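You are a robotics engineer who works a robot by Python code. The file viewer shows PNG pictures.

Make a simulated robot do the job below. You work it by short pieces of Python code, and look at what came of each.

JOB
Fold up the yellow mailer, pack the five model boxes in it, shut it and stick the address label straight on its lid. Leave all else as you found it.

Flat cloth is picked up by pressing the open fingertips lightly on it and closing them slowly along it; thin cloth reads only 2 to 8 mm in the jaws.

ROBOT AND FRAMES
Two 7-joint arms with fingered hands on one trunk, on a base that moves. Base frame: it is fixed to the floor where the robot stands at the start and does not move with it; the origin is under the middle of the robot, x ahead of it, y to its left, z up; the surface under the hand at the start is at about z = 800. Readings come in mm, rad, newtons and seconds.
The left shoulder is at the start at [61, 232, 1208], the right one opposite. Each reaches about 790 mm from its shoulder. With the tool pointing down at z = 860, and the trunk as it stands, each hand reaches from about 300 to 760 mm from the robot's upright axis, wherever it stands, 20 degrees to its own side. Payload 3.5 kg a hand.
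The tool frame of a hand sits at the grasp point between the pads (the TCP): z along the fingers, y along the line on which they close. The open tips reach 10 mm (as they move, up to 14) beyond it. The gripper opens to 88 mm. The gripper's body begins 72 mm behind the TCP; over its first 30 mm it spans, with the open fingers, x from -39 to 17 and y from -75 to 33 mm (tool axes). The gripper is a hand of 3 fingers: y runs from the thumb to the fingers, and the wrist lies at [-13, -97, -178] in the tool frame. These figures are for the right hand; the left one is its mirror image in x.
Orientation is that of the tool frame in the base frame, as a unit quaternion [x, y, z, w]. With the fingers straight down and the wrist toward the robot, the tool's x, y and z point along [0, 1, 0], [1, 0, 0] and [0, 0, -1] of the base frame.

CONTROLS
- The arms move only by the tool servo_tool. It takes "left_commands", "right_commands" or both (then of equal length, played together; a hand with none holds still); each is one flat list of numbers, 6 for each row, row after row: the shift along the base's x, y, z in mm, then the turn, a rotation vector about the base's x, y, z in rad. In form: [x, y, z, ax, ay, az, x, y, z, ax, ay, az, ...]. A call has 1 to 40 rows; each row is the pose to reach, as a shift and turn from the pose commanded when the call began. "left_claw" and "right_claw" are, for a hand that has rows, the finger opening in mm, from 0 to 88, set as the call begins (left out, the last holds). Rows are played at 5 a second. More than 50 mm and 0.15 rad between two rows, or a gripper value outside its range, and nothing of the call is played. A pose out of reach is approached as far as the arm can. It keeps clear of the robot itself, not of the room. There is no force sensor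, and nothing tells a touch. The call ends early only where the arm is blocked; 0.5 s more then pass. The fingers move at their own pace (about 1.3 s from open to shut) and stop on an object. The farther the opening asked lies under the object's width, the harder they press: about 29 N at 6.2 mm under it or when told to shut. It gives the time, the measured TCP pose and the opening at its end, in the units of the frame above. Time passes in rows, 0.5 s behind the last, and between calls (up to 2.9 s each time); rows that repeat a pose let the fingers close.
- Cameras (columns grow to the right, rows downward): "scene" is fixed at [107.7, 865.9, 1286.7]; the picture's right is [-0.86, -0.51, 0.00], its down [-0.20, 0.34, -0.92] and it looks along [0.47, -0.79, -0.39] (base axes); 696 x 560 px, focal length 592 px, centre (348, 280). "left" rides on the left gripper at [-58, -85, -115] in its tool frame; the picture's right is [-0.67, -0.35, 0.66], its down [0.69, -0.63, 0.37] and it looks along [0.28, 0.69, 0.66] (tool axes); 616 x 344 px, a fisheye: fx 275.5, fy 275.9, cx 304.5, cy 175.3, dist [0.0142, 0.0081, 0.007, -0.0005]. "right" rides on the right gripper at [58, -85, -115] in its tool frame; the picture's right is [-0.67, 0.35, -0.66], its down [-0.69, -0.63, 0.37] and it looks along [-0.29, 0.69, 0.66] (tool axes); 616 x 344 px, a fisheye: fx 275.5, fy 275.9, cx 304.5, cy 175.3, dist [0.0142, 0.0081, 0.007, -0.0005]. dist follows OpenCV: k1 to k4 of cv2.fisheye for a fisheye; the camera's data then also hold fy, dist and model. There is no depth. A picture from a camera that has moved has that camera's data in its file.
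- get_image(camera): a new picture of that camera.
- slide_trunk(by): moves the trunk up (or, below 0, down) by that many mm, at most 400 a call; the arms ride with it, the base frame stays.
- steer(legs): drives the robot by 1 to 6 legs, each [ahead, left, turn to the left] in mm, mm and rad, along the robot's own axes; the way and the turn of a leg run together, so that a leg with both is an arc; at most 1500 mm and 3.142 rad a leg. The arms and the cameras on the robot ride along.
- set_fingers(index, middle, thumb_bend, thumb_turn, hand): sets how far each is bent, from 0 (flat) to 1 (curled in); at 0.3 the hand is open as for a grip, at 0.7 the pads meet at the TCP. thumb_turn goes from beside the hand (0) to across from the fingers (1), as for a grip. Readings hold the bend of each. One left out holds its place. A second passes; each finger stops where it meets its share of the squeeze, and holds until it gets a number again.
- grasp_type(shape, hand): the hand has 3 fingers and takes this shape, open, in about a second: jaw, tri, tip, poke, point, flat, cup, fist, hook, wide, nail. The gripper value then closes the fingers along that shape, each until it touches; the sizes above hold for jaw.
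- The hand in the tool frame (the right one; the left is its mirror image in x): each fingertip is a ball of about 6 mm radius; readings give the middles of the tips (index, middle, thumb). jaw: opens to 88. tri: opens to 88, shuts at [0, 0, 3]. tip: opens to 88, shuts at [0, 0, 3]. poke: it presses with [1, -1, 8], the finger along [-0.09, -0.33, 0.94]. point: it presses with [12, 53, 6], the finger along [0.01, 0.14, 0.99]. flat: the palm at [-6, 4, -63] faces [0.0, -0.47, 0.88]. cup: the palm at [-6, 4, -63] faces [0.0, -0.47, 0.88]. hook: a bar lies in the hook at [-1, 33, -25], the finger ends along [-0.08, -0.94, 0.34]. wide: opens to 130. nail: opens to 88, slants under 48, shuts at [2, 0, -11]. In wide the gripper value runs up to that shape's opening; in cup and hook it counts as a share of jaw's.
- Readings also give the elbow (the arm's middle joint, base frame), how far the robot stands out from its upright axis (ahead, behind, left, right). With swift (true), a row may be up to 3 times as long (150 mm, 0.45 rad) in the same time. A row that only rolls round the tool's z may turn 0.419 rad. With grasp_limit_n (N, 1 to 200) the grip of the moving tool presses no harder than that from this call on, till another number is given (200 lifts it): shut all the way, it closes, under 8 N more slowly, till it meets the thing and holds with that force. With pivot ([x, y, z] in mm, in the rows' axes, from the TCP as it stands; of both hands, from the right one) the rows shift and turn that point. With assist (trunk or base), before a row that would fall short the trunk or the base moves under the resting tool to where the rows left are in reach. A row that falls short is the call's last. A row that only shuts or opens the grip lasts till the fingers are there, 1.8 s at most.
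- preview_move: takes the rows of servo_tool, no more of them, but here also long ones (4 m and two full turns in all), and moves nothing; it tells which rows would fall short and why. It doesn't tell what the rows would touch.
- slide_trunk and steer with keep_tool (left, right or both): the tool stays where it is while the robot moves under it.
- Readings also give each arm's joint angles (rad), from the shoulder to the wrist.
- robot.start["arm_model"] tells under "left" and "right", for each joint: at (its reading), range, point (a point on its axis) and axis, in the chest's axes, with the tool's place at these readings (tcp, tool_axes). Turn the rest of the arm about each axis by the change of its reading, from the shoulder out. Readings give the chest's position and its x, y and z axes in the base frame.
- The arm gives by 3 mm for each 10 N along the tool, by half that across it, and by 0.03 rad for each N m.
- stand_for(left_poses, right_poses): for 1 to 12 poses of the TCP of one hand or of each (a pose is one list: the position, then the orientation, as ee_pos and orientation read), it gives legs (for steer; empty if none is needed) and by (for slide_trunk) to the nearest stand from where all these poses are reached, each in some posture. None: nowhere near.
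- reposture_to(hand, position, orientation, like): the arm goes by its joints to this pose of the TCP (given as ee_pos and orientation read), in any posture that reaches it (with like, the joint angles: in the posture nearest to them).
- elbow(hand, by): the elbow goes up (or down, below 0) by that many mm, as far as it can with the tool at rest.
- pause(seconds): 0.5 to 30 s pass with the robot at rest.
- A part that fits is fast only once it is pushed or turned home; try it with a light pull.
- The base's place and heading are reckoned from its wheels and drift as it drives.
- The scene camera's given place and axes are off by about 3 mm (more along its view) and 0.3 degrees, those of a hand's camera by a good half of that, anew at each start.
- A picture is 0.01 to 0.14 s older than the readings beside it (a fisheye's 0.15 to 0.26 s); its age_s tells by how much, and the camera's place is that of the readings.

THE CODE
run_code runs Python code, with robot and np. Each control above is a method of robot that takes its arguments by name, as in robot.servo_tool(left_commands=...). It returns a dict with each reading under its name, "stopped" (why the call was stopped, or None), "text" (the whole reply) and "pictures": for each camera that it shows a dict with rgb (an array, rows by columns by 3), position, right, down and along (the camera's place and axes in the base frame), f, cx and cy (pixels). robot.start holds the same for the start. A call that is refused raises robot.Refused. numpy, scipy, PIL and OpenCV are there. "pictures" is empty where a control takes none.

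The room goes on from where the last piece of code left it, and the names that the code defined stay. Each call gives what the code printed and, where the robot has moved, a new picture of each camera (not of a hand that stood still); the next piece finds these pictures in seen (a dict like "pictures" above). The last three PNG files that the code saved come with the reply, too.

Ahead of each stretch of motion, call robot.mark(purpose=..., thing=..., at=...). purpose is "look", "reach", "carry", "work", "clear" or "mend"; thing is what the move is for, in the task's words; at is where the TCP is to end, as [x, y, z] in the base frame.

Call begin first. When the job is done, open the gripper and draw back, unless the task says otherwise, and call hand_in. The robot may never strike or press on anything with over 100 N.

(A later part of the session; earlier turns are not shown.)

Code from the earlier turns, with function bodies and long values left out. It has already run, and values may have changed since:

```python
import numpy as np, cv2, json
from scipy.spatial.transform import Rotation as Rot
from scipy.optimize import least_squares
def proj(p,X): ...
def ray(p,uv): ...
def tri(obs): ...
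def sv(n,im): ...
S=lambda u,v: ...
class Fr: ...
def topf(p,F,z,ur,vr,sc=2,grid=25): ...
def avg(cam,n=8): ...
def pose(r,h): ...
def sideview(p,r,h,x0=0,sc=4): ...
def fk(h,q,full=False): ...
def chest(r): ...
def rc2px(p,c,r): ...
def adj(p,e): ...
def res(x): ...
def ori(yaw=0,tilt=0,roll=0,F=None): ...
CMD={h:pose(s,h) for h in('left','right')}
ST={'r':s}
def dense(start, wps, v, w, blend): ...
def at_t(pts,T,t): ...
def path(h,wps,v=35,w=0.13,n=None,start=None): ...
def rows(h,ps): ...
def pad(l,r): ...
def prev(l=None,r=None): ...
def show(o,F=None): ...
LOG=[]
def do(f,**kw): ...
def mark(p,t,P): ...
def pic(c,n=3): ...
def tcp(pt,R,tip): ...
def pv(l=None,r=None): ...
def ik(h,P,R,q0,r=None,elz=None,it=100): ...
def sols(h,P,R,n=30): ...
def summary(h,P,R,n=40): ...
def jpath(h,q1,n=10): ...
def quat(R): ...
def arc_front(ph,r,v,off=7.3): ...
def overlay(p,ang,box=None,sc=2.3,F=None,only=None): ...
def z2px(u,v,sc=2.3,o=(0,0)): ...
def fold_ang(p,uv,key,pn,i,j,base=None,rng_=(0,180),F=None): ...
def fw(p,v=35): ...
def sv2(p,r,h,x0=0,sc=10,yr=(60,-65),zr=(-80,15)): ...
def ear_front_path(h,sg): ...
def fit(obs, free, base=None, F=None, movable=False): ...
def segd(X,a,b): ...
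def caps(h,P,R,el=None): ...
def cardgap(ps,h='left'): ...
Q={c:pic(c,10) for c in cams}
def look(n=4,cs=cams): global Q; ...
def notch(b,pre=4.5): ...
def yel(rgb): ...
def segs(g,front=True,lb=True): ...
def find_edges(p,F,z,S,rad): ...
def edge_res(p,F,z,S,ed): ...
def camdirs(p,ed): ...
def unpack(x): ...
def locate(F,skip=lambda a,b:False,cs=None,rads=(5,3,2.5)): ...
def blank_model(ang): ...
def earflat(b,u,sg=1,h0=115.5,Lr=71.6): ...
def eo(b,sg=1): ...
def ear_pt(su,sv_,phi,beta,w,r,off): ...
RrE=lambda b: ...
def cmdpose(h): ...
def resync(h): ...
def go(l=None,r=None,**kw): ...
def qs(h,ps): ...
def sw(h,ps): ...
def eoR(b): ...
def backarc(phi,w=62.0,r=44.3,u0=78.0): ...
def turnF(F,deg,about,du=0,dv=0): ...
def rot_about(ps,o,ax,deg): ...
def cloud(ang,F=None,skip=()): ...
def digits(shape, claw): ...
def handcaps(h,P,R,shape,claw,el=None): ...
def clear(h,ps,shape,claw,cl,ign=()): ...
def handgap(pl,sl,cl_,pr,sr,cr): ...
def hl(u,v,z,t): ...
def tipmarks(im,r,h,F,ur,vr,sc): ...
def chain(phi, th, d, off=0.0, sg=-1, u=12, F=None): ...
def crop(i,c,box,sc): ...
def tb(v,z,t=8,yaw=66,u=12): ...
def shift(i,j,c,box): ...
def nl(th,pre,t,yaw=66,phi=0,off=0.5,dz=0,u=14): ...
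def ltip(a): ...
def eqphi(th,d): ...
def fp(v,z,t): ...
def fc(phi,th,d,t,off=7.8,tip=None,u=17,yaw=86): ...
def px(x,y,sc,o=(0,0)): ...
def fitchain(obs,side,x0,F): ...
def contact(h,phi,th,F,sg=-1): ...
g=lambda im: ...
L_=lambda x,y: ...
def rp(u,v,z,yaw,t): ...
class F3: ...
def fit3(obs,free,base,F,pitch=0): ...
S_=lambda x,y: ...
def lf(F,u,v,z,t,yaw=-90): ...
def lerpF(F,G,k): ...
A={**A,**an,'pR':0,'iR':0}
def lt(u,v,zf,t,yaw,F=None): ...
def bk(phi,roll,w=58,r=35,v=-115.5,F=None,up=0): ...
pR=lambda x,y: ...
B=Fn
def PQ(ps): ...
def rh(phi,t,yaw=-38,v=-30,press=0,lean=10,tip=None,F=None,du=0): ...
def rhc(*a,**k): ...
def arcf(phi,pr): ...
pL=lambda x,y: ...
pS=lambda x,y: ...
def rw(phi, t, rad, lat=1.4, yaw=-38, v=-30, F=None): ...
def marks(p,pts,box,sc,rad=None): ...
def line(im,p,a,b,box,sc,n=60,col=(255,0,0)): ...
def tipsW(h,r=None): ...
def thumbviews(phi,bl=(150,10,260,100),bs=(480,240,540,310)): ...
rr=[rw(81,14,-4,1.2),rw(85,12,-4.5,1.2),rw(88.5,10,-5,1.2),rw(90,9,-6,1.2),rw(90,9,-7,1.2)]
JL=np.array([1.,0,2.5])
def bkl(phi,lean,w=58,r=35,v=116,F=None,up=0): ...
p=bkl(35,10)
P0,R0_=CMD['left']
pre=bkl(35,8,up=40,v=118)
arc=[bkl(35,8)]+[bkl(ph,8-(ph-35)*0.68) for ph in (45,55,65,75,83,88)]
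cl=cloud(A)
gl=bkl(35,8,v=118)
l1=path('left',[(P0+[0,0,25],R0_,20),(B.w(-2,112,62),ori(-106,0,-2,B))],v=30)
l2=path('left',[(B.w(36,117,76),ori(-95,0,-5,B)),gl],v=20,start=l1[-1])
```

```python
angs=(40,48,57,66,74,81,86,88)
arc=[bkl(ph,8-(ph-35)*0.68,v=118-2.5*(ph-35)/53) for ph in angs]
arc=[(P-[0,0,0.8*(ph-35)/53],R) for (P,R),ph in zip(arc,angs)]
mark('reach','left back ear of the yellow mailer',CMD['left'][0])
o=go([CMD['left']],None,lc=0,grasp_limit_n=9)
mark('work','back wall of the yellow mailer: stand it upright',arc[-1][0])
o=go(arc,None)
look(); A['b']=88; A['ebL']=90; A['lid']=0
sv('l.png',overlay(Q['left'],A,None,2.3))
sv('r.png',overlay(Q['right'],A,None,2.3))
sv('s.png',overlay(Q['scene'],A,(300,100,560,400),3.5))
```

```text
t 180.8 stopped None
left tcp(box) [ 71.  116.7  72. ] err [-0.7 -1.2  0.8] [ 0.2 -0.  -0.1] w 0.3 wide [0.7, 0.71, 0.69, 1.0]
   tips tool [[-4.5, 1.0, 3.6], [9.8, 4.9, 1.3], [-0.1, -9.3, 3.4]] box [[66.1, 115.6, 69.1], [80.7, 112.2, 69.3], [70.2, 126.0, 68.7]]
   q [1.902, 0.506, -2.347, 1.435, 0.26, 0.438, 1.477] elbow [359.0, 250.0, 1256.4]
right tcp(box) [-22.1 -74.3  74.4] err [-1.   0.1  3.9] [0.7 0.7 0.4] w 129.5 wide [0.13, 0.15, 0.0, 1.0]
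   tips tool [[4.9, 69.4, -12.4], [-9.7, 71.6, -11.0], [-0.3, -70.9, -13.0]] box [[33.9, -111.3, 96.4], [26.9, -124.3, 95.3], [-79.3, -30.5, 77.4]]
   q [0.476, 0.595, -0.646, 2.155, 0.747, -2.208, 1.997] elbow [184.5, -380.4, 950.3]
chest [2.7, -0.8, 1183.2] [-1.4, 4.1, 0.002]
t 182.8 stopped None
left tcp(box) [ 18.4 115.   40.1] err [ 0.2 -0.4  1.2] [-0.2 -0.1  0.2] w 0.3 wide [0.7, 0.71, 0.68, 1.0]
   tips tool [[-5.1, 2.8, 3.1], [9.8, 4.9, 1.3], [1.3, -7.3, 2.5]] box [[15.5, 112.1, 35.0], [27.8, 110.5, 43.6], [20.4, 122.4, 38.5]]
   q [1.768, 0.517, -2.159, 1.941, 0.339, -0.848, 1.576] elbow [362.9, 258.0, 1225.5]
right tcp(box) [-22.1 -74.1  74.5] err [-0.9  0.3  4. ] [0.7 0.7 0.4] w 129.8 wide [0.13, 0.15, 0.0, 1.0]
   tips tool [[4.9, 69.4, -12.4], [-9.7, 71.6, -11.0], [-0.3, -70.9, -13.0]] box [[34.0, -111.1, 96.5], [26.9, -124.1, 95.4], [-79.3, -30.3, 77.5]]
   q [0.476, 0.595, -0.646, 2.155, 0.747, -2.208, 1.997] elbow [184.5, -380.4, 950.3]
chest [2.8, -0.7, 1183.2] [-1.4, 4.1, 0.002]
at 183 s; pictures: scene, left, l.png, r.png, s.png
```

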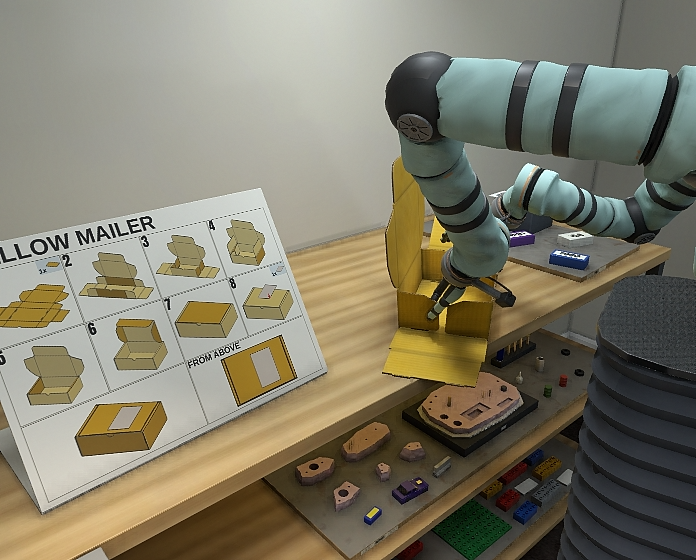

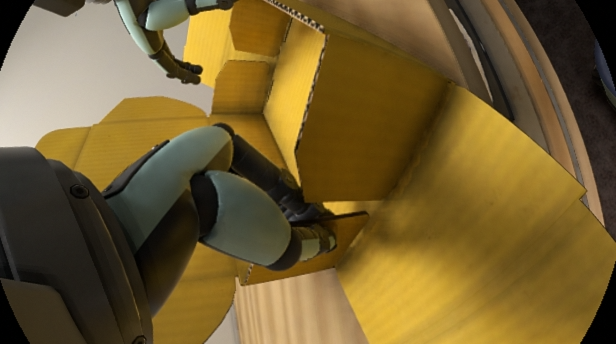

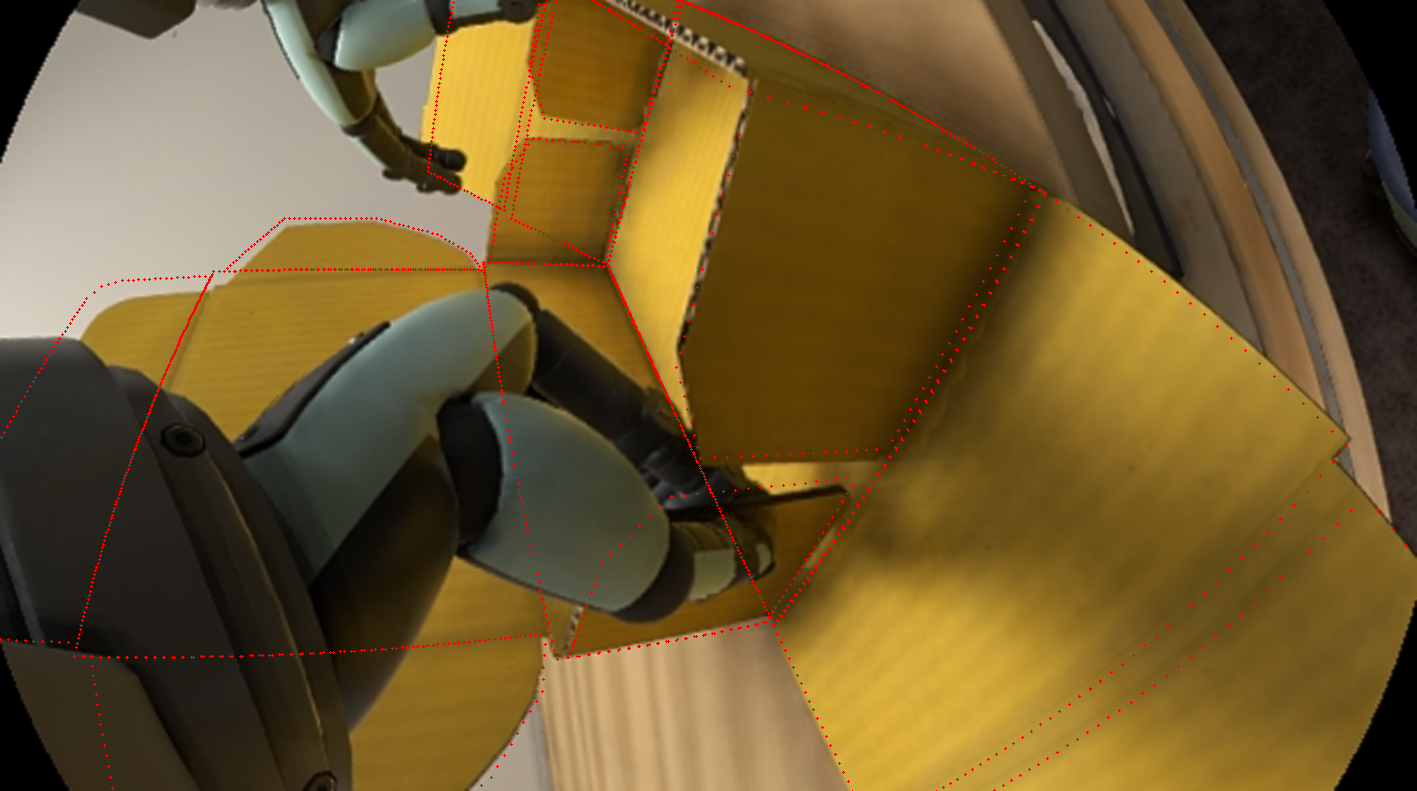

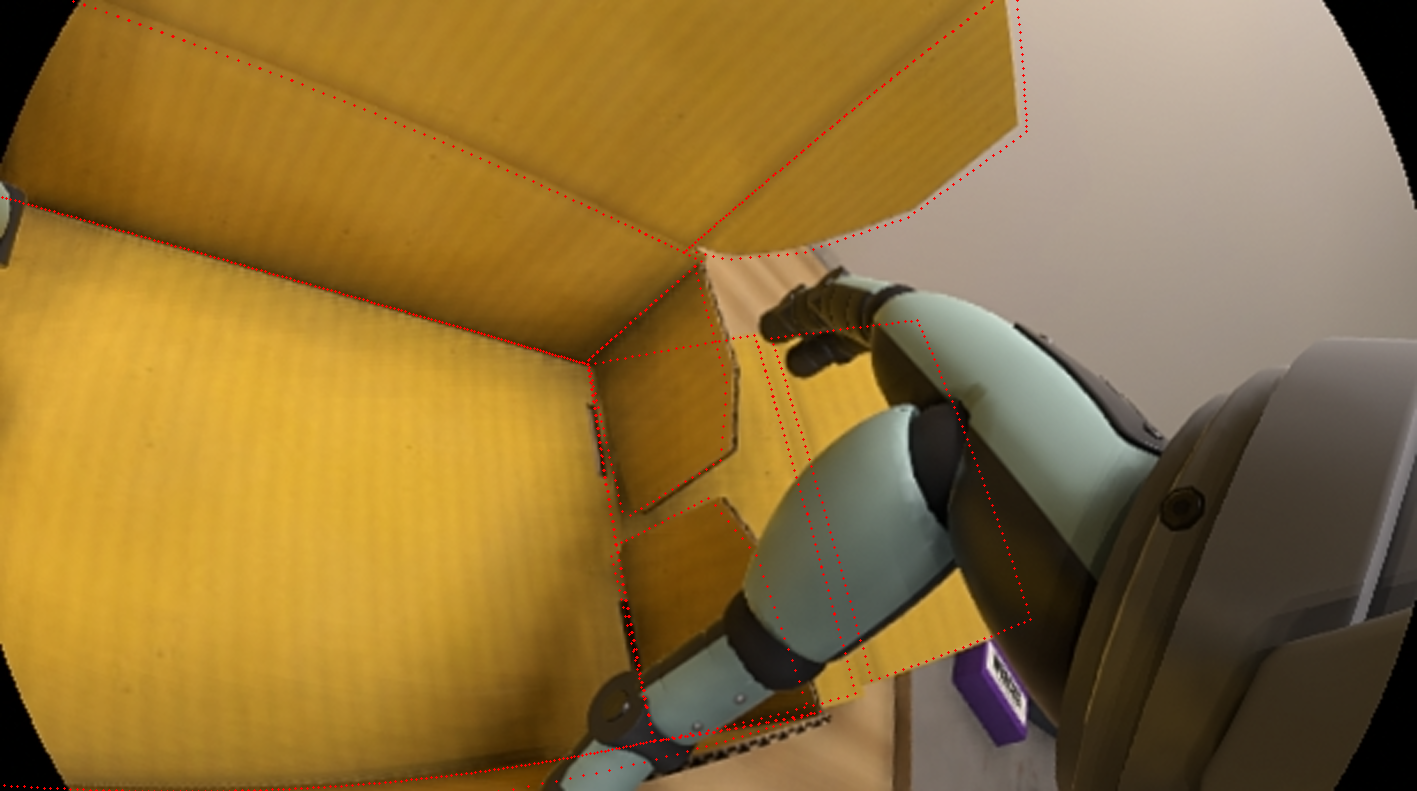

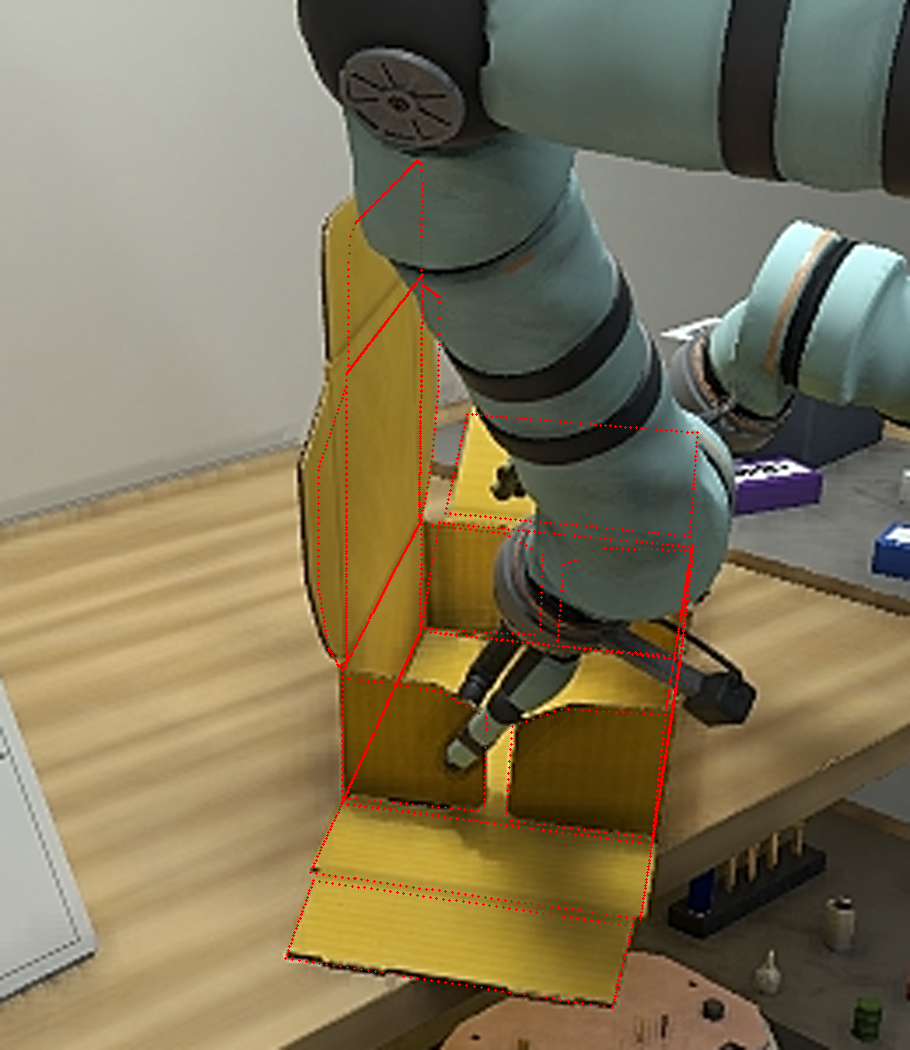

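```python
r_=Q['right']; l_=Q['left']
obs=[(r_,pR(590,363),'base',3),(r_,pR(705,262),'ebR',5),(r_,pR(737,371),'ebR',4),(r_,pR(735,450),'ebR',3),(r_,pR(643,513),'ebR',2),(r_,pR(724,499),'efR',3),(r_,pR(828,719),'f',1),(r_,pR(1017,124),'wR',3)]
ang,Fq,pt=fit3(obs,{'b':88,'ebR':82,'efR':93,'f':89,'lid':-3},A,B)
im=topf(r_,B,69.5,(-10,90),(-150,-70),sc=9,grid=10); tipmarks(im,ST['r'],'right',B,(-10,90),(-150,-70),9); sv('t.png',im)
sv('r.png',marks(r_,tipsW('right')[:2],(280,90,400,230),7,6))
sv('l.png',marks(l_,tipsW('right')[:2],(140,20,300,130),7,6))
```

```text
{'b': 84.7, 'ebR': 90.8, 'efR': 98.8, 'f': 85.6, 'lid': -3.6} [  4.4 -13.4   2.9  -3.4] res [  5.9  -2.8   1.7   0.2   1.1   0.5  -0.8  -1.6   0.7  -5.3   0.6   3.1
   0.3  -2.1 -48.5  34.9]
at 183 s; pictures: t.png, r.png, l.png
```

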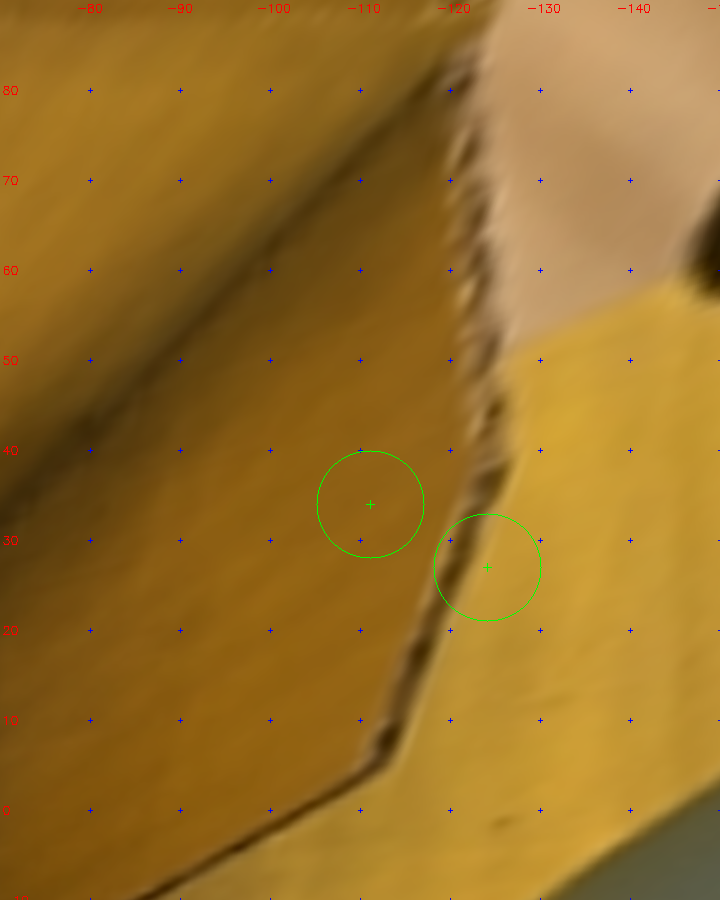

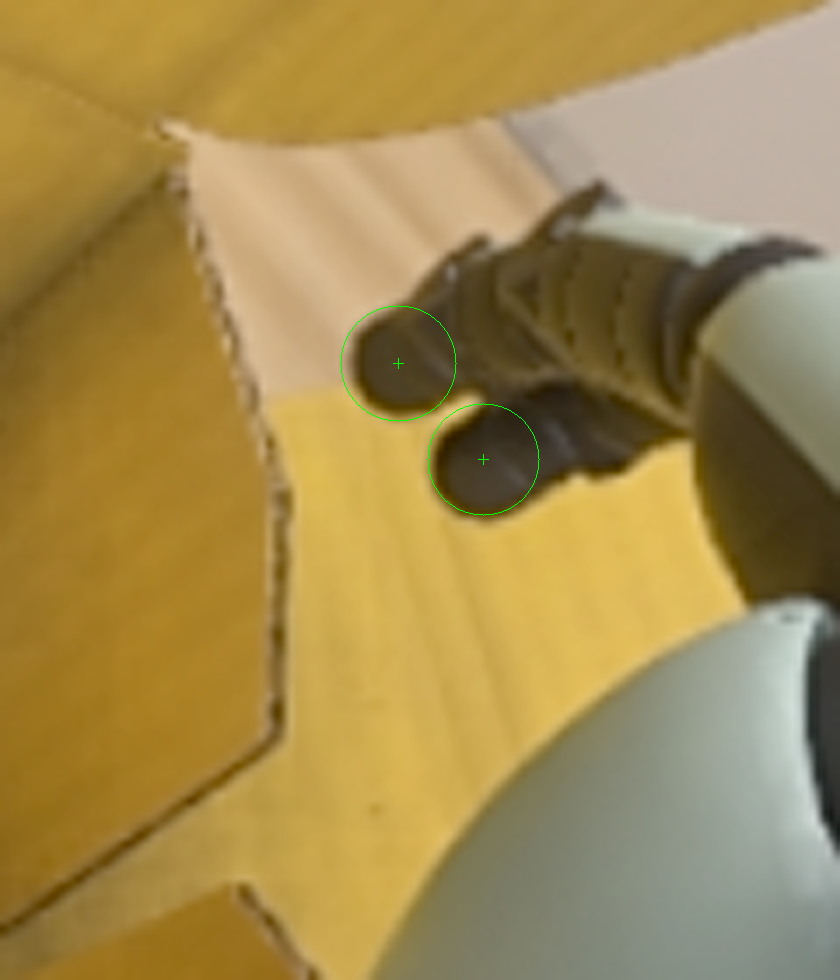

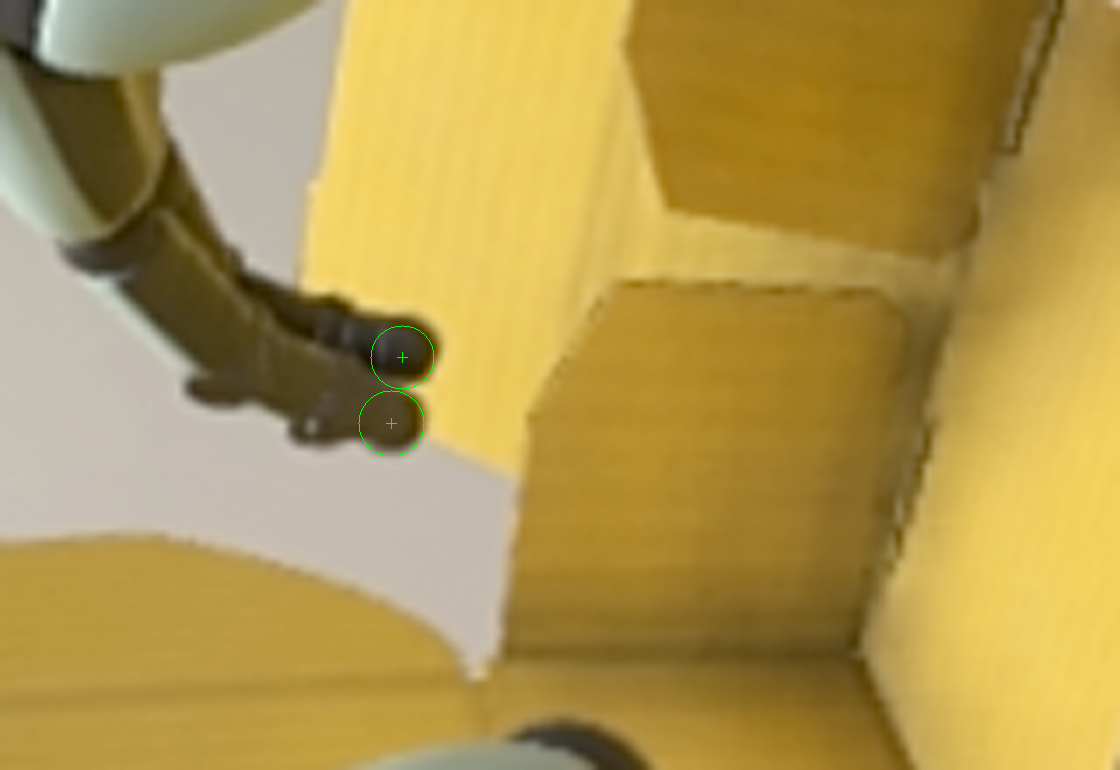

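```python
def fitm(obs,free,base,F,camfree=(),pr=2.0):
    # angles + frame, and small pose offsets for the named cameras
    keys=list(free); n=len(keys); pics={id(o[0]):o[0] for o in obs}
    def cams_(x):
        out={}
        for k,p in pics.items():
            j=[i for i,c in enumerate(camfree) if c is p]
            if j:
                e=x[n+3+6*j[0]:n+9+6*j[0]]; Rm=Rot.from_rotvec(np.radians(e[3:])).as_matrix()
                p=dict(p,position=np.array(p['position'])+e[:3],right=Rm@np.array(p['right']),down=Rm@np.array(p['down']),along=Rm@np.array(p['along']))
            out[k]=p
        return out
    def rs(x):
        m=blank_model({**base,**dict(zip(keys,x))}); G=Fr(F.o[0]+x[n],F.o[1]+x[n+1],F.a+np.radians(x[n+2])); C=cams_(x)
        e=[proj(C[id(p)],G.w(m[pn][i] if isinstance(pn,str) else np.array(pn,float)))-uv for p,uv,pn,i in obs]
        return np.r_[np.concatenate(e),x[n+3:]/np.tile([pr,pr,pr,.4,.4,.4],len(camfree))*0.7]
    o=least_squares(rs,[free[k] for k in keys]+[0]*(3+6*len(camfree))); x=o.x
    print({k:round(float(v),1) for k,v in zip(keys,x)},'frame',np.round(x[n:n+3],1),'cams',np.round(x[n+3:],1),'\nres',np.round(o.fun[:2*len(obs)],1))
    C=cams_(x)
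    return dict(zip(keys,map(float,x))),Fr(F.o[0]+x[n],F.o[1]+x[n+1],F.a+np.radians(x[n+2])),[C[id(c)] for c in camfree]
z7=lambda x,y,o:(np.array([x,y])+.5)/7-.5+o
oR=[280,90]; oL=[140,20]
obs=[(r_,pR(590,363),'base',3),(r_,z7(176,176,oR),'ebR',5),(r_,z7(273,738,oR),'ebR',3),(r_,z7(240,887,oR),'efR',3),(r_,pR(826,718),'f',1),
     (l_,z7(860,655,oL),'base',3),(l_,z7(503,655,oL),'ebR',5),(l_,z7(618,282,oL),'ebR',3),(l_,z7(668,208,oL),'efR',3),(l_,z7(876,290,oL),'ebR',2),(l_,pR(746,74),'f',2),(l_,pR(1046,193),'base',1),(l_,pR(771,621),'base',2),(l_,pR(1349,438),'sL',1),(l_,pR(554,657),'b',2)]
ang,Fq,(rc_,lc_)=fitm(obs,{'b':88,'ebR':82,'efR':93,'f':89},A,B,(r_,l_))
for nm,a,b in(('corner',z7(283,492,oR),z7(528,410,oL)),('end',z7(273,738,oR),z7(618,282,oL)),('hinge',z7(176,176,oR),z7(503,655,oL)),('ix',z7(402,365,oR),z7(393,420,oL)),('md',z7(487,465,oR),z7(407,346,oL))):
    print(nm,np.round(Fq.l(tri([(rc_,a),(lc_,b)])[0] if isinstance(tri([(rc_,a),(lc_,b)]),tuple) else tri([(rc_,a),(lc_,b)])),1))
print(np.round(Fq.l(tipsW('right')),1))
```

```text
{'b': 85.5, 'ebR': 85.9, 'efR': 90.9, 'f': 89.4} frame [-1.6 -1.  -0.2] cams [-1.   0.2 -1.7 -0.2  0.2  0.2  1.  -0.2  2.6  0.3  0.9 -0.1] 
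res [ 1.   0.4 -0.9 -1.5  0.3  0.8 -0.4  1.  -0.  -0.7 -0.1  0.4 -0.7  0.6
 -0.3 -0.7 -0.  -1.   1.9  0.8 -0.5 -0.3  0.6 -1.2  0.4 -0.1 -1.   0.6
  0.5  1. ]
corner [  35.  -118.2   71.4]
end [  11.2 -121.3   59.8]
hinge [  82.8 -117.9   68.6]
ix [  35.8 -111.2   94.5]
md [  27.7 -124.    93.3]
[[  36.1 -110.4   96.5]
 [  29.1 -123.5   95.4]
 [ -77.4  -30.    77.5]]
at 183 s; pictures: none, as the robot has not moved
```

```python
A.update(ang); A['lid']=-2
H=dict(t=9,yaw=-38,du=0,rad=-7)
def hold(t,yaw,du=0,rad=-7,dv=0):
    P,R=rw(90,t,rad,1.2,yaw=yaw); return (P+B.R@np.array([du,dv,0]),R)
rr=[hold(6.5,-36.8,0.5),hold(4,-35.6,1.0),hold(2.3,-34.9,1.5)]
def bl(ph):
    P,R=bkl(ph,8-(ph-35)*0.68,v=115.5); return (P-[0,0,0.8],R)
l=[bl(89),bl(90),bl(90.8)]
mark('reach','top edge of the right back ear of the yellow mailer',rr[-1][0])
o=go(l,rr)
look(6); r_=Q['right']; l_=Q['left']
sv('r.png',marks(r_,tipsW('right')[:2],(290,90,390,210),9,5.5))
sv('l.png',marks(l_,tipsW('right')[:2],(170,30,290,130),9,5.5))
A['b']=89
im=topf(r_,B,69.5,(-10,90),(-150,-70),sc=9,grid=10); tipmarks(im,ST['r'],'right',B,(-10,90),(-150,-70),9); sv('t.png',im)
```

```text
t 183.9 stopped None
left tcp(box) [ 17.5 114.3  35.6] err [ 1.1 -1.1 -0.5] [-0.2 -0.   0.3] w 0.3 wide [0.7, 0.71, 0.68, 1.0]
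   tips tool [[-5.1, 2.8, 3.1], [9.7, 5.2, 3.2], [1.3, -7.3, 2.5]] box [[14.7, 111.4, 30.4], [27.7, 109.5, 37.7], [19.6, 121.7, 34.1]]
   q [1.751, 0.504, -2.157, 1.944, 0.34, -0.908, 1.583] elbow [362.2, 257.3, 1216.6]
right tcp(box) [-17.9 -70.6  66.9] err [0.  0.2 4.8] [0.8 0.7 0.4] w 129.8 wide [0.13, 0.15, 0.0, 1.0]
   tips tool [[4.9, 69.4, -12.4], [-9.7, 71.6, -11.0], [-0.3, -70.9, -13.0]] box [[41.8, -105.8, 80.9], [35.4, -119.1, 79.5], [-76.7, -30.5, 78.3]]
   q [0.508, 0.611, -0.614, 2.103, 0.887, -2.162, 1.932] elbow [192.0, -385.8, 957.5]
chest [1.8, -0.4, 1184.2] [-1.4, 4.1, 0.002]
at 184 s; pictures: scene, right, left, r.png, l.png, t.png
```

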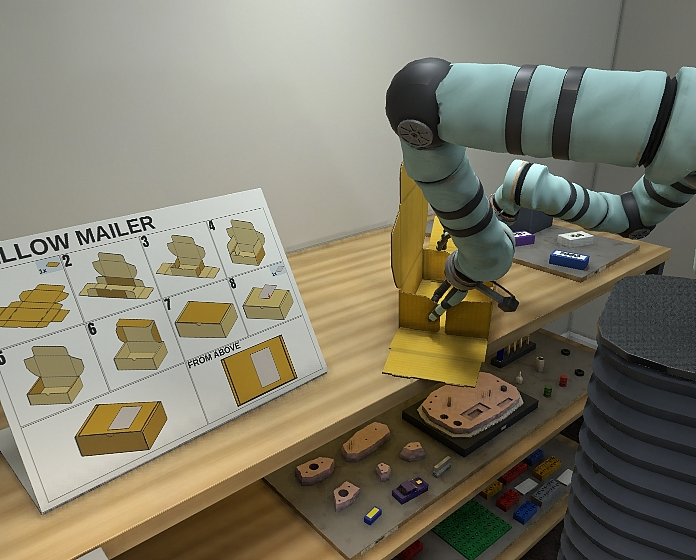

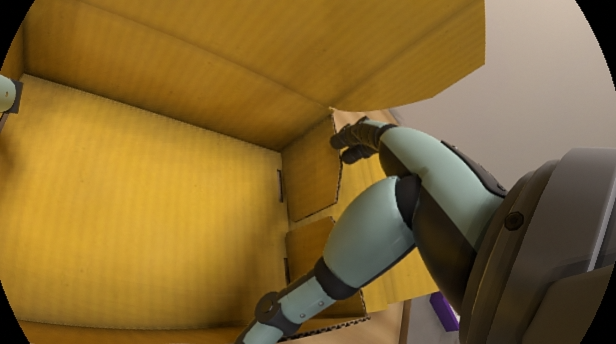

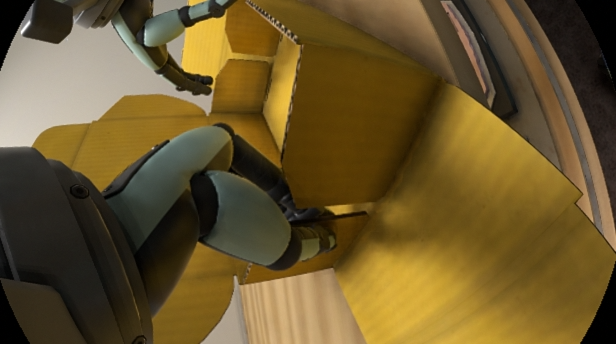

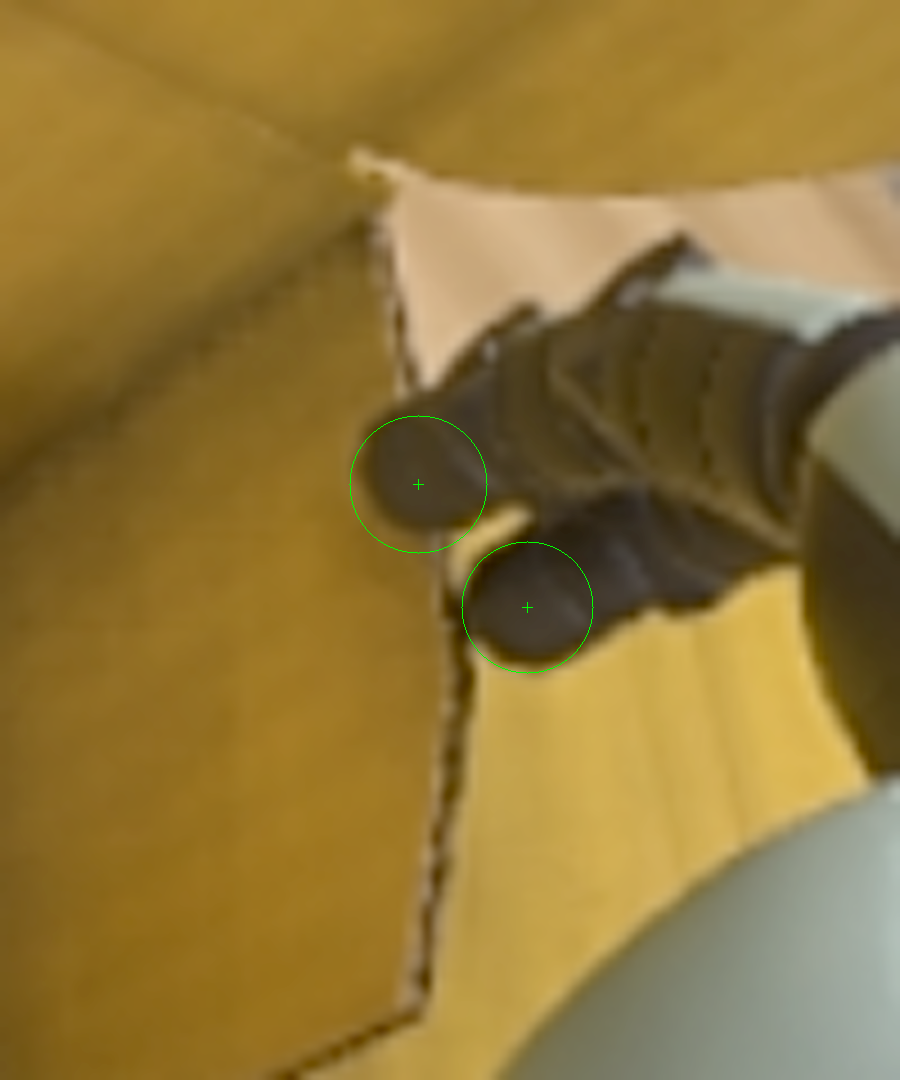

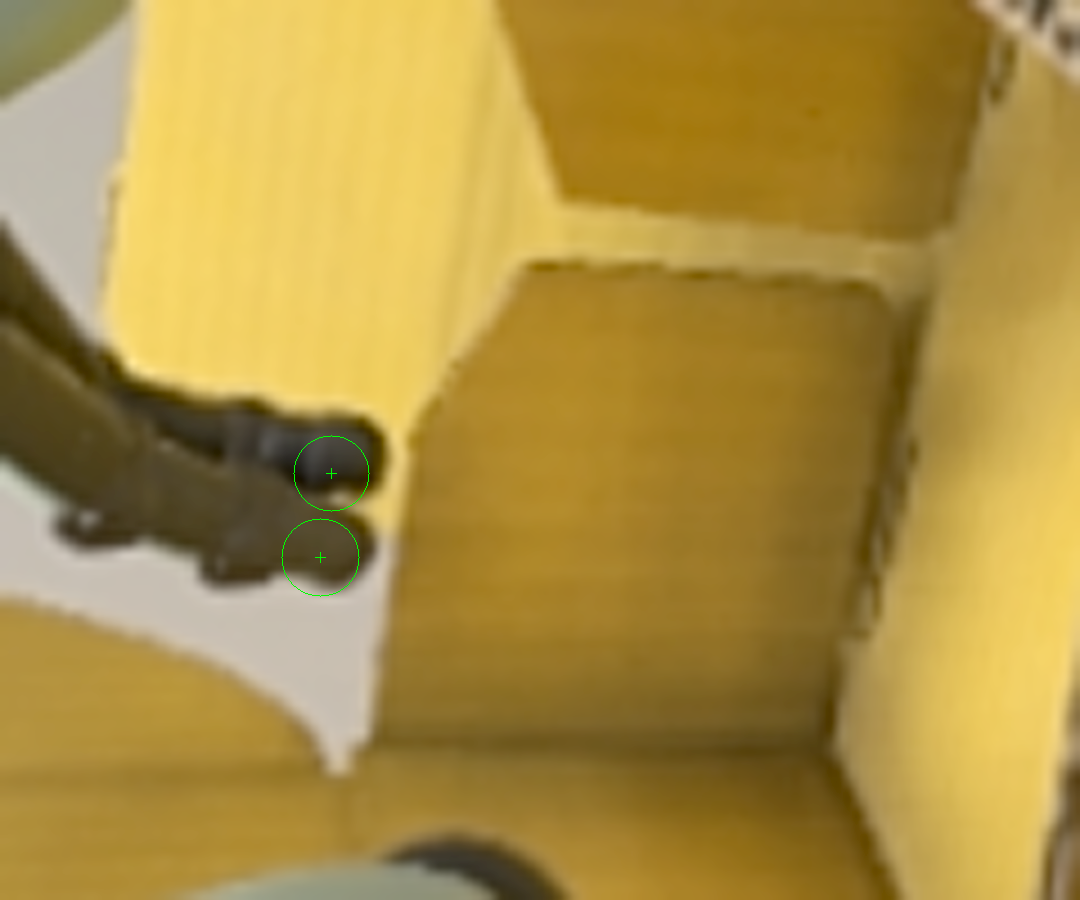

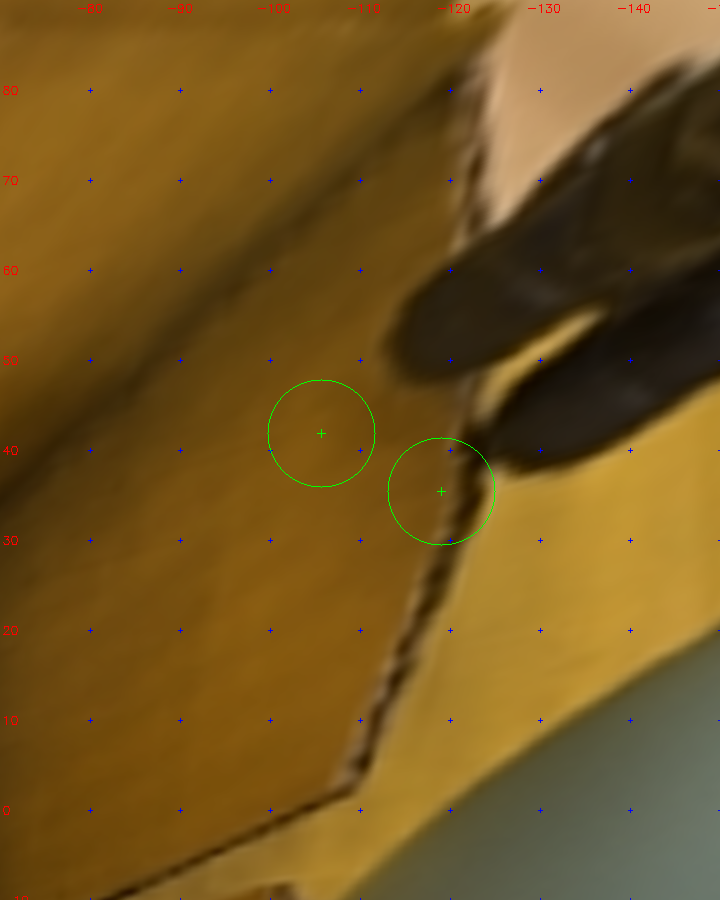

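```python
z9=lambda x,y,o:(np.array([x,y])+.5)/9-.5+o
oR=[290,90]; oL=[170,30]
def T2(a,b,pa=None,pb=None):
    o=tri([(pa or r_,a),(pb or l_,b)]); return o[0] if isinstance(o,tuple) else o
def plane(p,uv1,uv2):
    n=np.cross(ray(p,np.array(uv1,float)),ray(p,np.array(uv2,float))); n/=np.linalg.norm(n); return n,n@p['position']
n1,d1=plane(r_,z9(383,235,oR),z9(447,570,oR)); n2,d2=plane(l_,z9(372,735,oL),z9(410,440,oL))
for u in (78,50,33):
    X=np.linalg.solve([n1,n2,B.R[:,0]],[d1,d2,B.R[:,0]@B.w(u,0,0)]); print('edge',np.round(B.l(X),1))
for nm,a,b in(('corner',z9(463,660,oR),z9(412,425,oL)),('end',z9(417,1005,oR),z9(527,262,oL)),('ix',z9(425,465,oR),z9(337,550,oL)),('md',z9(530,598,oR),z9(347,455,oL))):
    print(nm,np.round(B.l(T2(a,b)),1))
```

```text
edge [  78.  -123.1   69.4]
edge [  50.  -123.2   69.1]
edge [  33.  -123.3   68.9]
corner [  31.8 -121.2   70.1]
end [   7.6 -124.6   56.8]
ix [  43.9 -109.3   79. ]
md [  35.5 -121.5   78. ]
at 184 s; pictures: none, as the robot has not moved
```

```python
rr=[hold(1.3,-35.45,1.5),hold(0.3,-35.45,1.5,-7.3)]
mark('work','right back ear of the yellow mailer: hold the back wall upright',rr[-1][0])
o=go(None,rr)
look(6); r_=Q['right']; l_=Q['left']
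sv('r.png',marks(r_,[],(290,90,390,210),9,5.5))
sv('l.png',marks(l_,[],(170,30,290,130),9,5.5))
```

```text
t 184.8 stopped None
left tcp(box) [ 14.7 114.2  36.1] err [-1.7 -1.2  0. ] [-0.2  0.1  0.3] w 0.3 wide [0.7, 0.71, 0.68, 1.0]
   tips tool [[-5.1, 2.8, 3.1], [9.7, 5.2, 3.2], [0.0, -7.4, 1.9]] box [[11.9, 111.3, 30.9], [24.9, 109.4, 38.2], [15.3, 121.6, 34.4]]
   q [1.749, 0.504, -2.159, 1.944, 0.339, -0.906, 1.583] elbow [361.6, 257.2, 1216.0]
right tcp(box) [-18.4 -70.4  64.4] err [0.2 0.8 5.1] [0.6 0.5 0.3] w 129.9 wide [0.13, 0.14, 0.0, 1.0]
   tips tool [[4.9, 69.4, -12.4], [-10.3, 72.3, -12.1], [-0.3, -70.9, -13.0]] box [[41.2, -106.4, 76.3], [34.8, -120.5, 75.9], [-76.5, -29.8, 77.9]]
   q [0.51, 0.597, -0.595, 2.086, 0.923, -2.185, 1.937] elbow [193.5, -379.5, 956.8]
chest [1.4, -0.1, 1184.3] [-1.4, 4.1, 0.002]
at 185 s; pictures: scene, r.png, l.png
```

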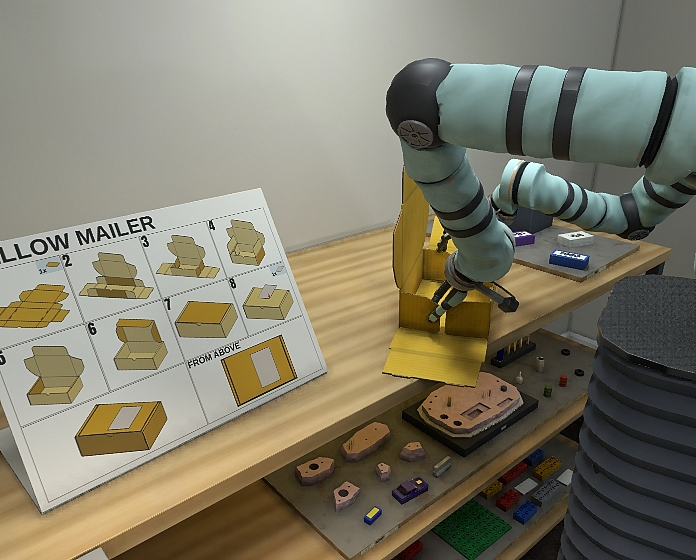

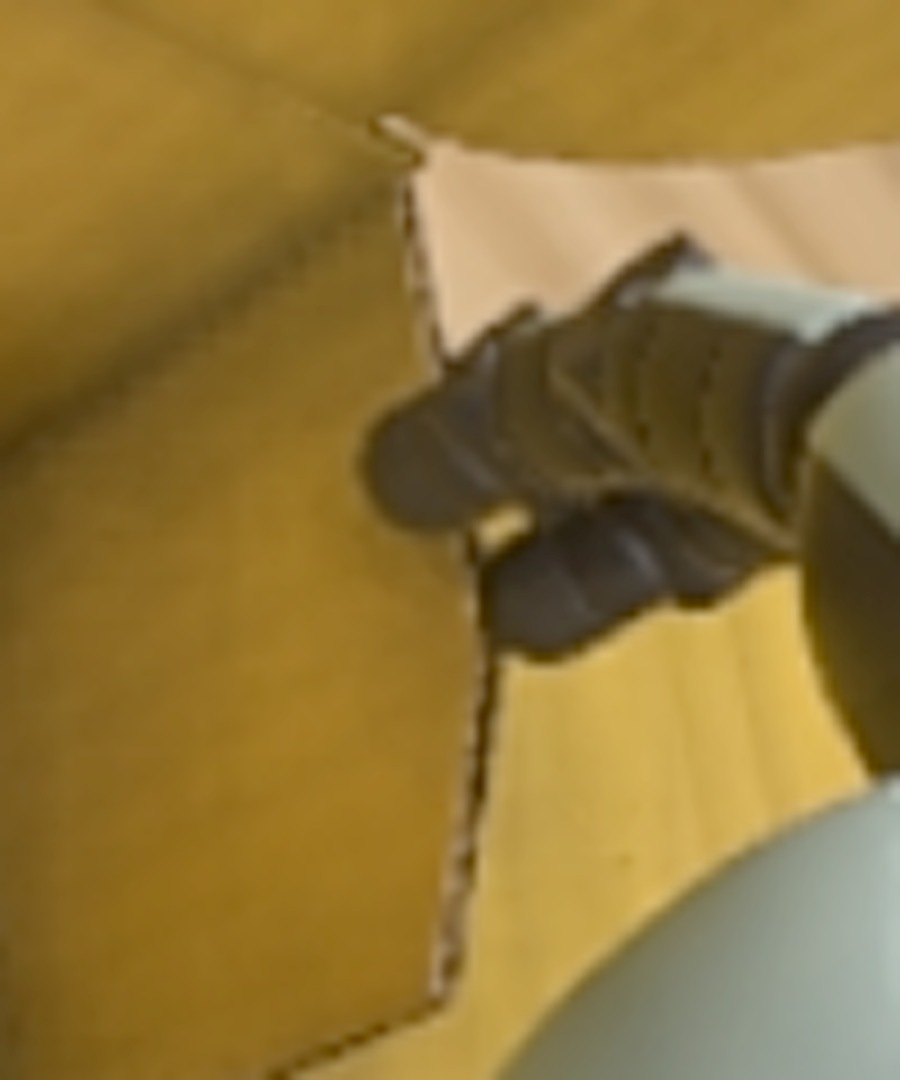

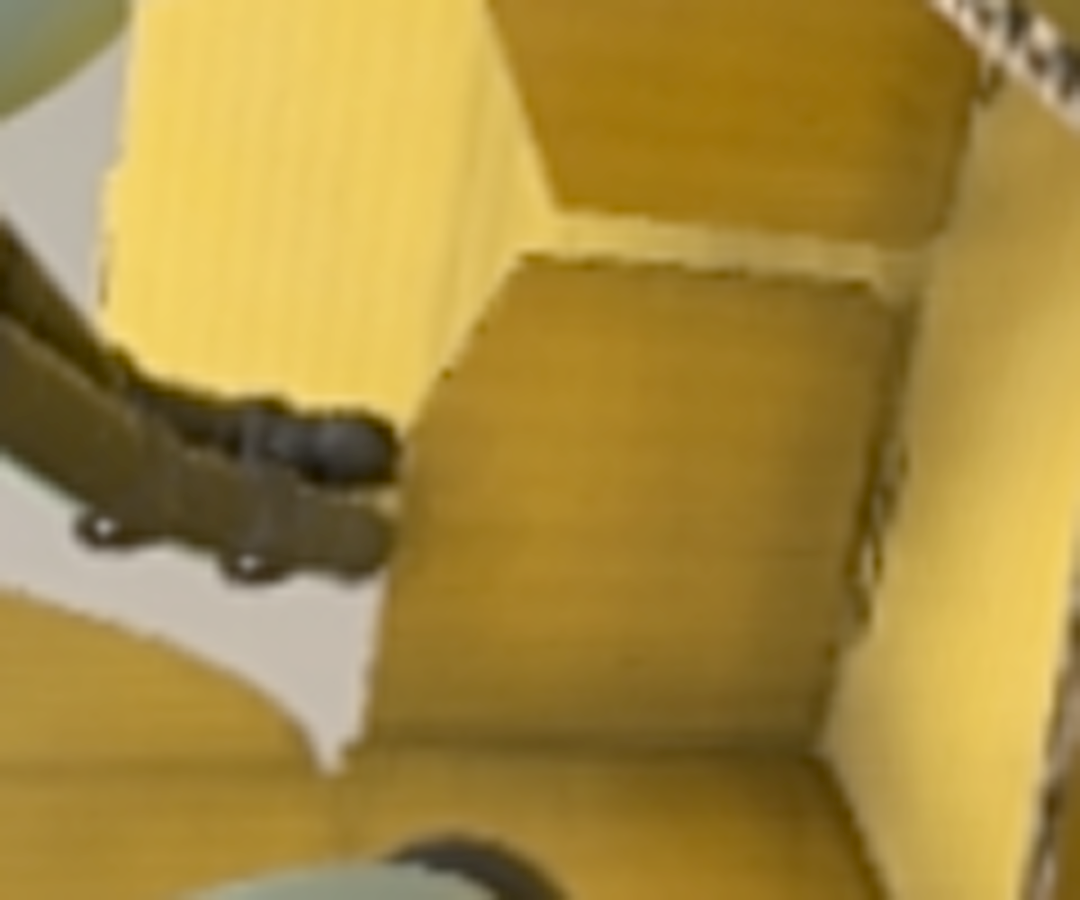

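```python
for i,o in enumerate(LOG):
    if o['right_shape'] not in('wide','jaw','nail') or o['left_shape'] not in ('wide','jaw','nail'): print(i,o['clock'],o['right_shape'],o['right_bend'],o['right_fingertips'],o['left_shape'],o['left_bend'])
def M_soft(a): return np.interp(a,[-90,0,45,70,90,180],[-.3,0,.27,.12,.115,.175])
def M_hard(a): return np.interp(a,[-90,0,45,90,180],[-.3,0,.26,.34,.52])
def cc(phi,th,p):
    a=np.radians([phi,phi+th/2,phi+th]); e=np.stack([np.cos(a),np.sin(a)],1); h=np.array([117.5,.85])+73.5*e[0]+7*e[1]
    return (p-h)@e[2],(p-h)@[e[2][1],-e[2][0]]
from scipy.optimize import brentq
def simpath(pts,Mb,Mt,mu,phi=0.,th=0.,stop=90.3,ph0=0):
    out=[]; g_=np.arange(-10,181,.25); Eb=np.cumsum(Mb(g_))*np.radians(.25); Et=np.cumsum(Mt(g_))*np.radians(.25); N=0; dprev=cc(phi,th,pts[0])[0]
    for p in pts:
        best=None
        for ph in np.clip(phi+np.arange(-4,4.01,.1),0,stop):
            f=lambda t:cc(ph,t,p)[1]-6.4
            if f(0)>=0: t=0.
            else:
                lo,hi=max(th-25,0),th+25
                if f(lo)*f(hi)>0:
                    if f(lo)>0: t=lo
                    else: continue
                else: t=brentq(f,lo,hi)
            d=cc(ph,t,p)[0]; E_=np.interp(ph,g_,Eb)+2*np.interp(t/2,g_,Et)+mu*N*abs(d-dprev)/1000
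            if best is None or E_<best[0]: best=(E_,ph,t,d)
        _,phi,th,dprev=best; N=Mt(th/2)/(max(dprev,5)+3.5)*1000; out.append((phi,th,dprev,N))
    return np.array(out)
from scipy.interpolate import CubicSpline
def spl(W,n):
    W=np.array(W,float); s=np.r_[0,np.cumsum(np.linalg.norm(np.diff(W[:,:2],axis=0),axis=1))]; return CubicSpline(s,W,bc_type='natural')(np.linspace(0,s[-1],n))
W=[(256,-7),(249,12),(232,47),(205,85),(172,113),(138,129),(112,132),(90,124),(72,108),(61,87)]
pts=spl(W,161)
for nm,Mb,Mt in(('soft',M_soft,M_soft),('hard',M_hard,M_hard)):
    for mu in(0.1,0.8):
        o=simpath(pts,Mb,Mt,mu); print(nm,mu); print(np.round(np.c_[pts,o][::16],1).T)
```

```text
54 137.2 fingers [0.35, 0.66, 0.06, 0.92] [[5.4, 48.8, -2.4], [-9.3, 20.3, -9.1], [17.4, -59.3, -4.1]] wide [0.14, 0.16, 0.0, 1.0]
55 139.9 fingers [0.12, 0.12, 0.0, 0.05] [[8.6, 69.9, -9.8], [-9.8, 74.5, -3.6], [88.7, -39.8, -75.3]] wide [0.14, 0.16, 0.0, 1.0]
56 141.7 fingers [0.12, 0.12, 0.0, 0.05] [[8.6, 69.9, -9.8], [-9.8, 74.5, -3.6], [90.3, -39.1, -76.1]] wide [0.14, 0.15, 0.0, 1.0]
57 144.6 fingers [0.12, 0.1, 0.0, 0.05] [[8.6, 69.9, -9.8], [-10.0, 76.4, -7.7], [90.3, -39.1, -76.1]] wide [0.14, 0.16, 0.0, 1.0]
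58 147.4 fingers [0.04, 0.11, 0.0, 0.05] [[11.0, 76.1, -14.8], [-7.5, 75.8, -6.4], [90.3, -39.1, -76.1]] wide [0.14, 0.16, 0.0, 1.0]
59 152.3 fingers [0.01, 0.13, 0.0, 0.05] [[13.3, 78.2, -17.6], [-10.0, 73.2, -3.6], [90.3, -39.1, -76.1]] wide [0.2, 0.2, 0.0, 1.0]
60 156.1 fingers [0.01, 0.12, 0.0, 0.05] [[14.9, 78.9, -18.8], [-8.0, 74.8, -5.3], [90.3, -39.1, -76.1]] wide [0.2, 0.2, 0.0, 1.0]
61 158.3 fingers [0.0, 0.12, 0.0, 0.05] [[14.3, 79.7, -18.7], [-8.0, 74.8, -5.3], [90.3, -39.1, -76.1]] wide [0.2, 0.2, 0.0, 1.0]
soft 0.1
[[256.  245.9 233.2 217.9 199.6 177.9 153.3 126.   98.1  74.9  61. ]
 [ -7.   19.5  44.9  69.   90.7 109.  123.3 131.7 128.2 111.6  87. ]
 [  0.    8.4  18.5  28.9  38.8  49.6  70.3  82.5  90.3  90.3  90.3]
 [  0.    6.7  14.1  22.4  31.1  35.9  15.8  15.9  27.2  58.3  88.3]
 [ 58.   48.8  43.   41.1  42.9  46.4  46.9  50.6  49.7  49.3  51.4]
 [  0.    0.4   0.9   1.5   2.    2.2   0.9   0.9   1.5   3.3   4.8]]
soft 0.8
[[256.  245.9 233.2 217.9 199.6 177.9 153.3 126.   98.1  74.9  61. ]
 [ -7.   19.5  44.9  69.   90.7 109.  123.3 131.7 128.2 111.6  87. ]
 [  0.    8.4  18.3  28.2  40.3  54.2  70.6  82.9  90.3  90.3  90.3]
 [  0.    6.7  14.6  24.2  27.4  25.   15.1  15.   27.2  58.3  88.3]
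 [ 58.   48.8  43.   41.4  42.2  44.1  46.9  50.5  49.7  49.3  51.4]
 [  0.    0.4   0.9   1.6   1.8   1.6   0.9   0.8   1.5   3.3   4.8]]
hard 0.1
[[256.  245.9 233.2 217.9 199.6 177.9 153.3 126.   98.1  74.9  61. ]
 [ -7.   19.5  44.9  69.   90.7 109.  123.3 131.7 128.2 111.6  87. ]
 [  0.    8.4  18.5  28.9  38.8  47.3  55.5  61.   66.4  44.8  34.5]
 [  0.    6.7  14.1  22.4  31.1  40.9  48.5  59.1  70.5 109.5 130.5]
 [ 58.   48.8  43.   41.1  42.9  47.9  55.1  65.1  70.9 106.9 121.7]
 [  0.    0.4   0.9   1.4   1.9   2.3   2.4   2.5   2.7   2.5   2.4]]
hard 0.8
[[256.  245.9 233.2 217.9 199.6 177.9 153.3 126.   98.1  74.9  61. ]
 [ -7.   19.5  44.9  69.   90.7 109.  123.3 131.7 128.2 111.6  87. ]
 [  0.    8.4  18.3  28.2  40.3  50.9  61.2  70.9  79.1  82.6  85.2]
 [  0.    6.7  14.6  24.2  27.4  32.9  37.   41.4  50.4  70.7  93.5]
 [ 58.   48.8  43.   41.4  42.2  45.6  50.7  56.2  57.4  57.8  58.1]
 [  0.    0.4   0.9   1.6   1.7   1.9   2.    2.    2.4   3.3   4.3]]
at 185 s; pictures: none, as the robot has not moved
```

```python
mark('clear','left back ear of the yellow mailer',B.w(0,130,95))
o=do('set_fingers',index=0.13,middle=0.13,thumb_bend=0.64,hand='left')
look(3); r_=Q['right']; l_=Q['left']
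sv('r.png',marks(r_,[],(290,90,390,210),9,5.5))
sv('l.png',marks(l_,[],(170,30,290,130),9,5.5))
sv('s.png',overlay(Q['scene'],A,(300,100,560,400),3.5))
```

```text
t 186.1 stopped None
left tcp(box) [ 14.4 114.   35.7] err [-2.  -1.5 -0.4] [-0.1  0.2  0.1] w 18.1 fingers [0.52, 0.49, 0.64, 1.0]
   tips tool [[-3.3, 18.6, 7.2], [9.3, 25.9, 7.7], [0.1, -13.3, 4.2]] box [[15.8, 95.4, 27.8], [27.2, 88.5, 33.7], [16.1, 127.3, 32.1]]
   q [1.747, 0.503, -2.159, 1.943, 0.34, -0.902, 1.583] elbow [361.6, 257.2, 1216.0]
right tcp(box) [-18.2 -70.5  64.7] err [0.4 0.6 5.4] [0.4 0.3 0.3] w 129.9 wide [0.13, 0.14, 0.0, 1.0]
   tips tool [[4.9, 69.4, -12.4], [-9.0, 72.7, -11.5], [-0.3, -70.9, -13.0]] box [[41.4, -106.5, 76.9], [36.2, -119.7, 75.9], [-76.3, -30.0, 77.9]]
   q [0.51, 0.599, -0.597, 2.086, 0.918, -2.182, 1.936] elbow [193.5, -379.5, 956.8]
chest [1.7, -0.5, 1183.6] [-1.4, 4.1, 0.002]
at 186 s; pictures: scene, left, r.png, l.png, s.png
```

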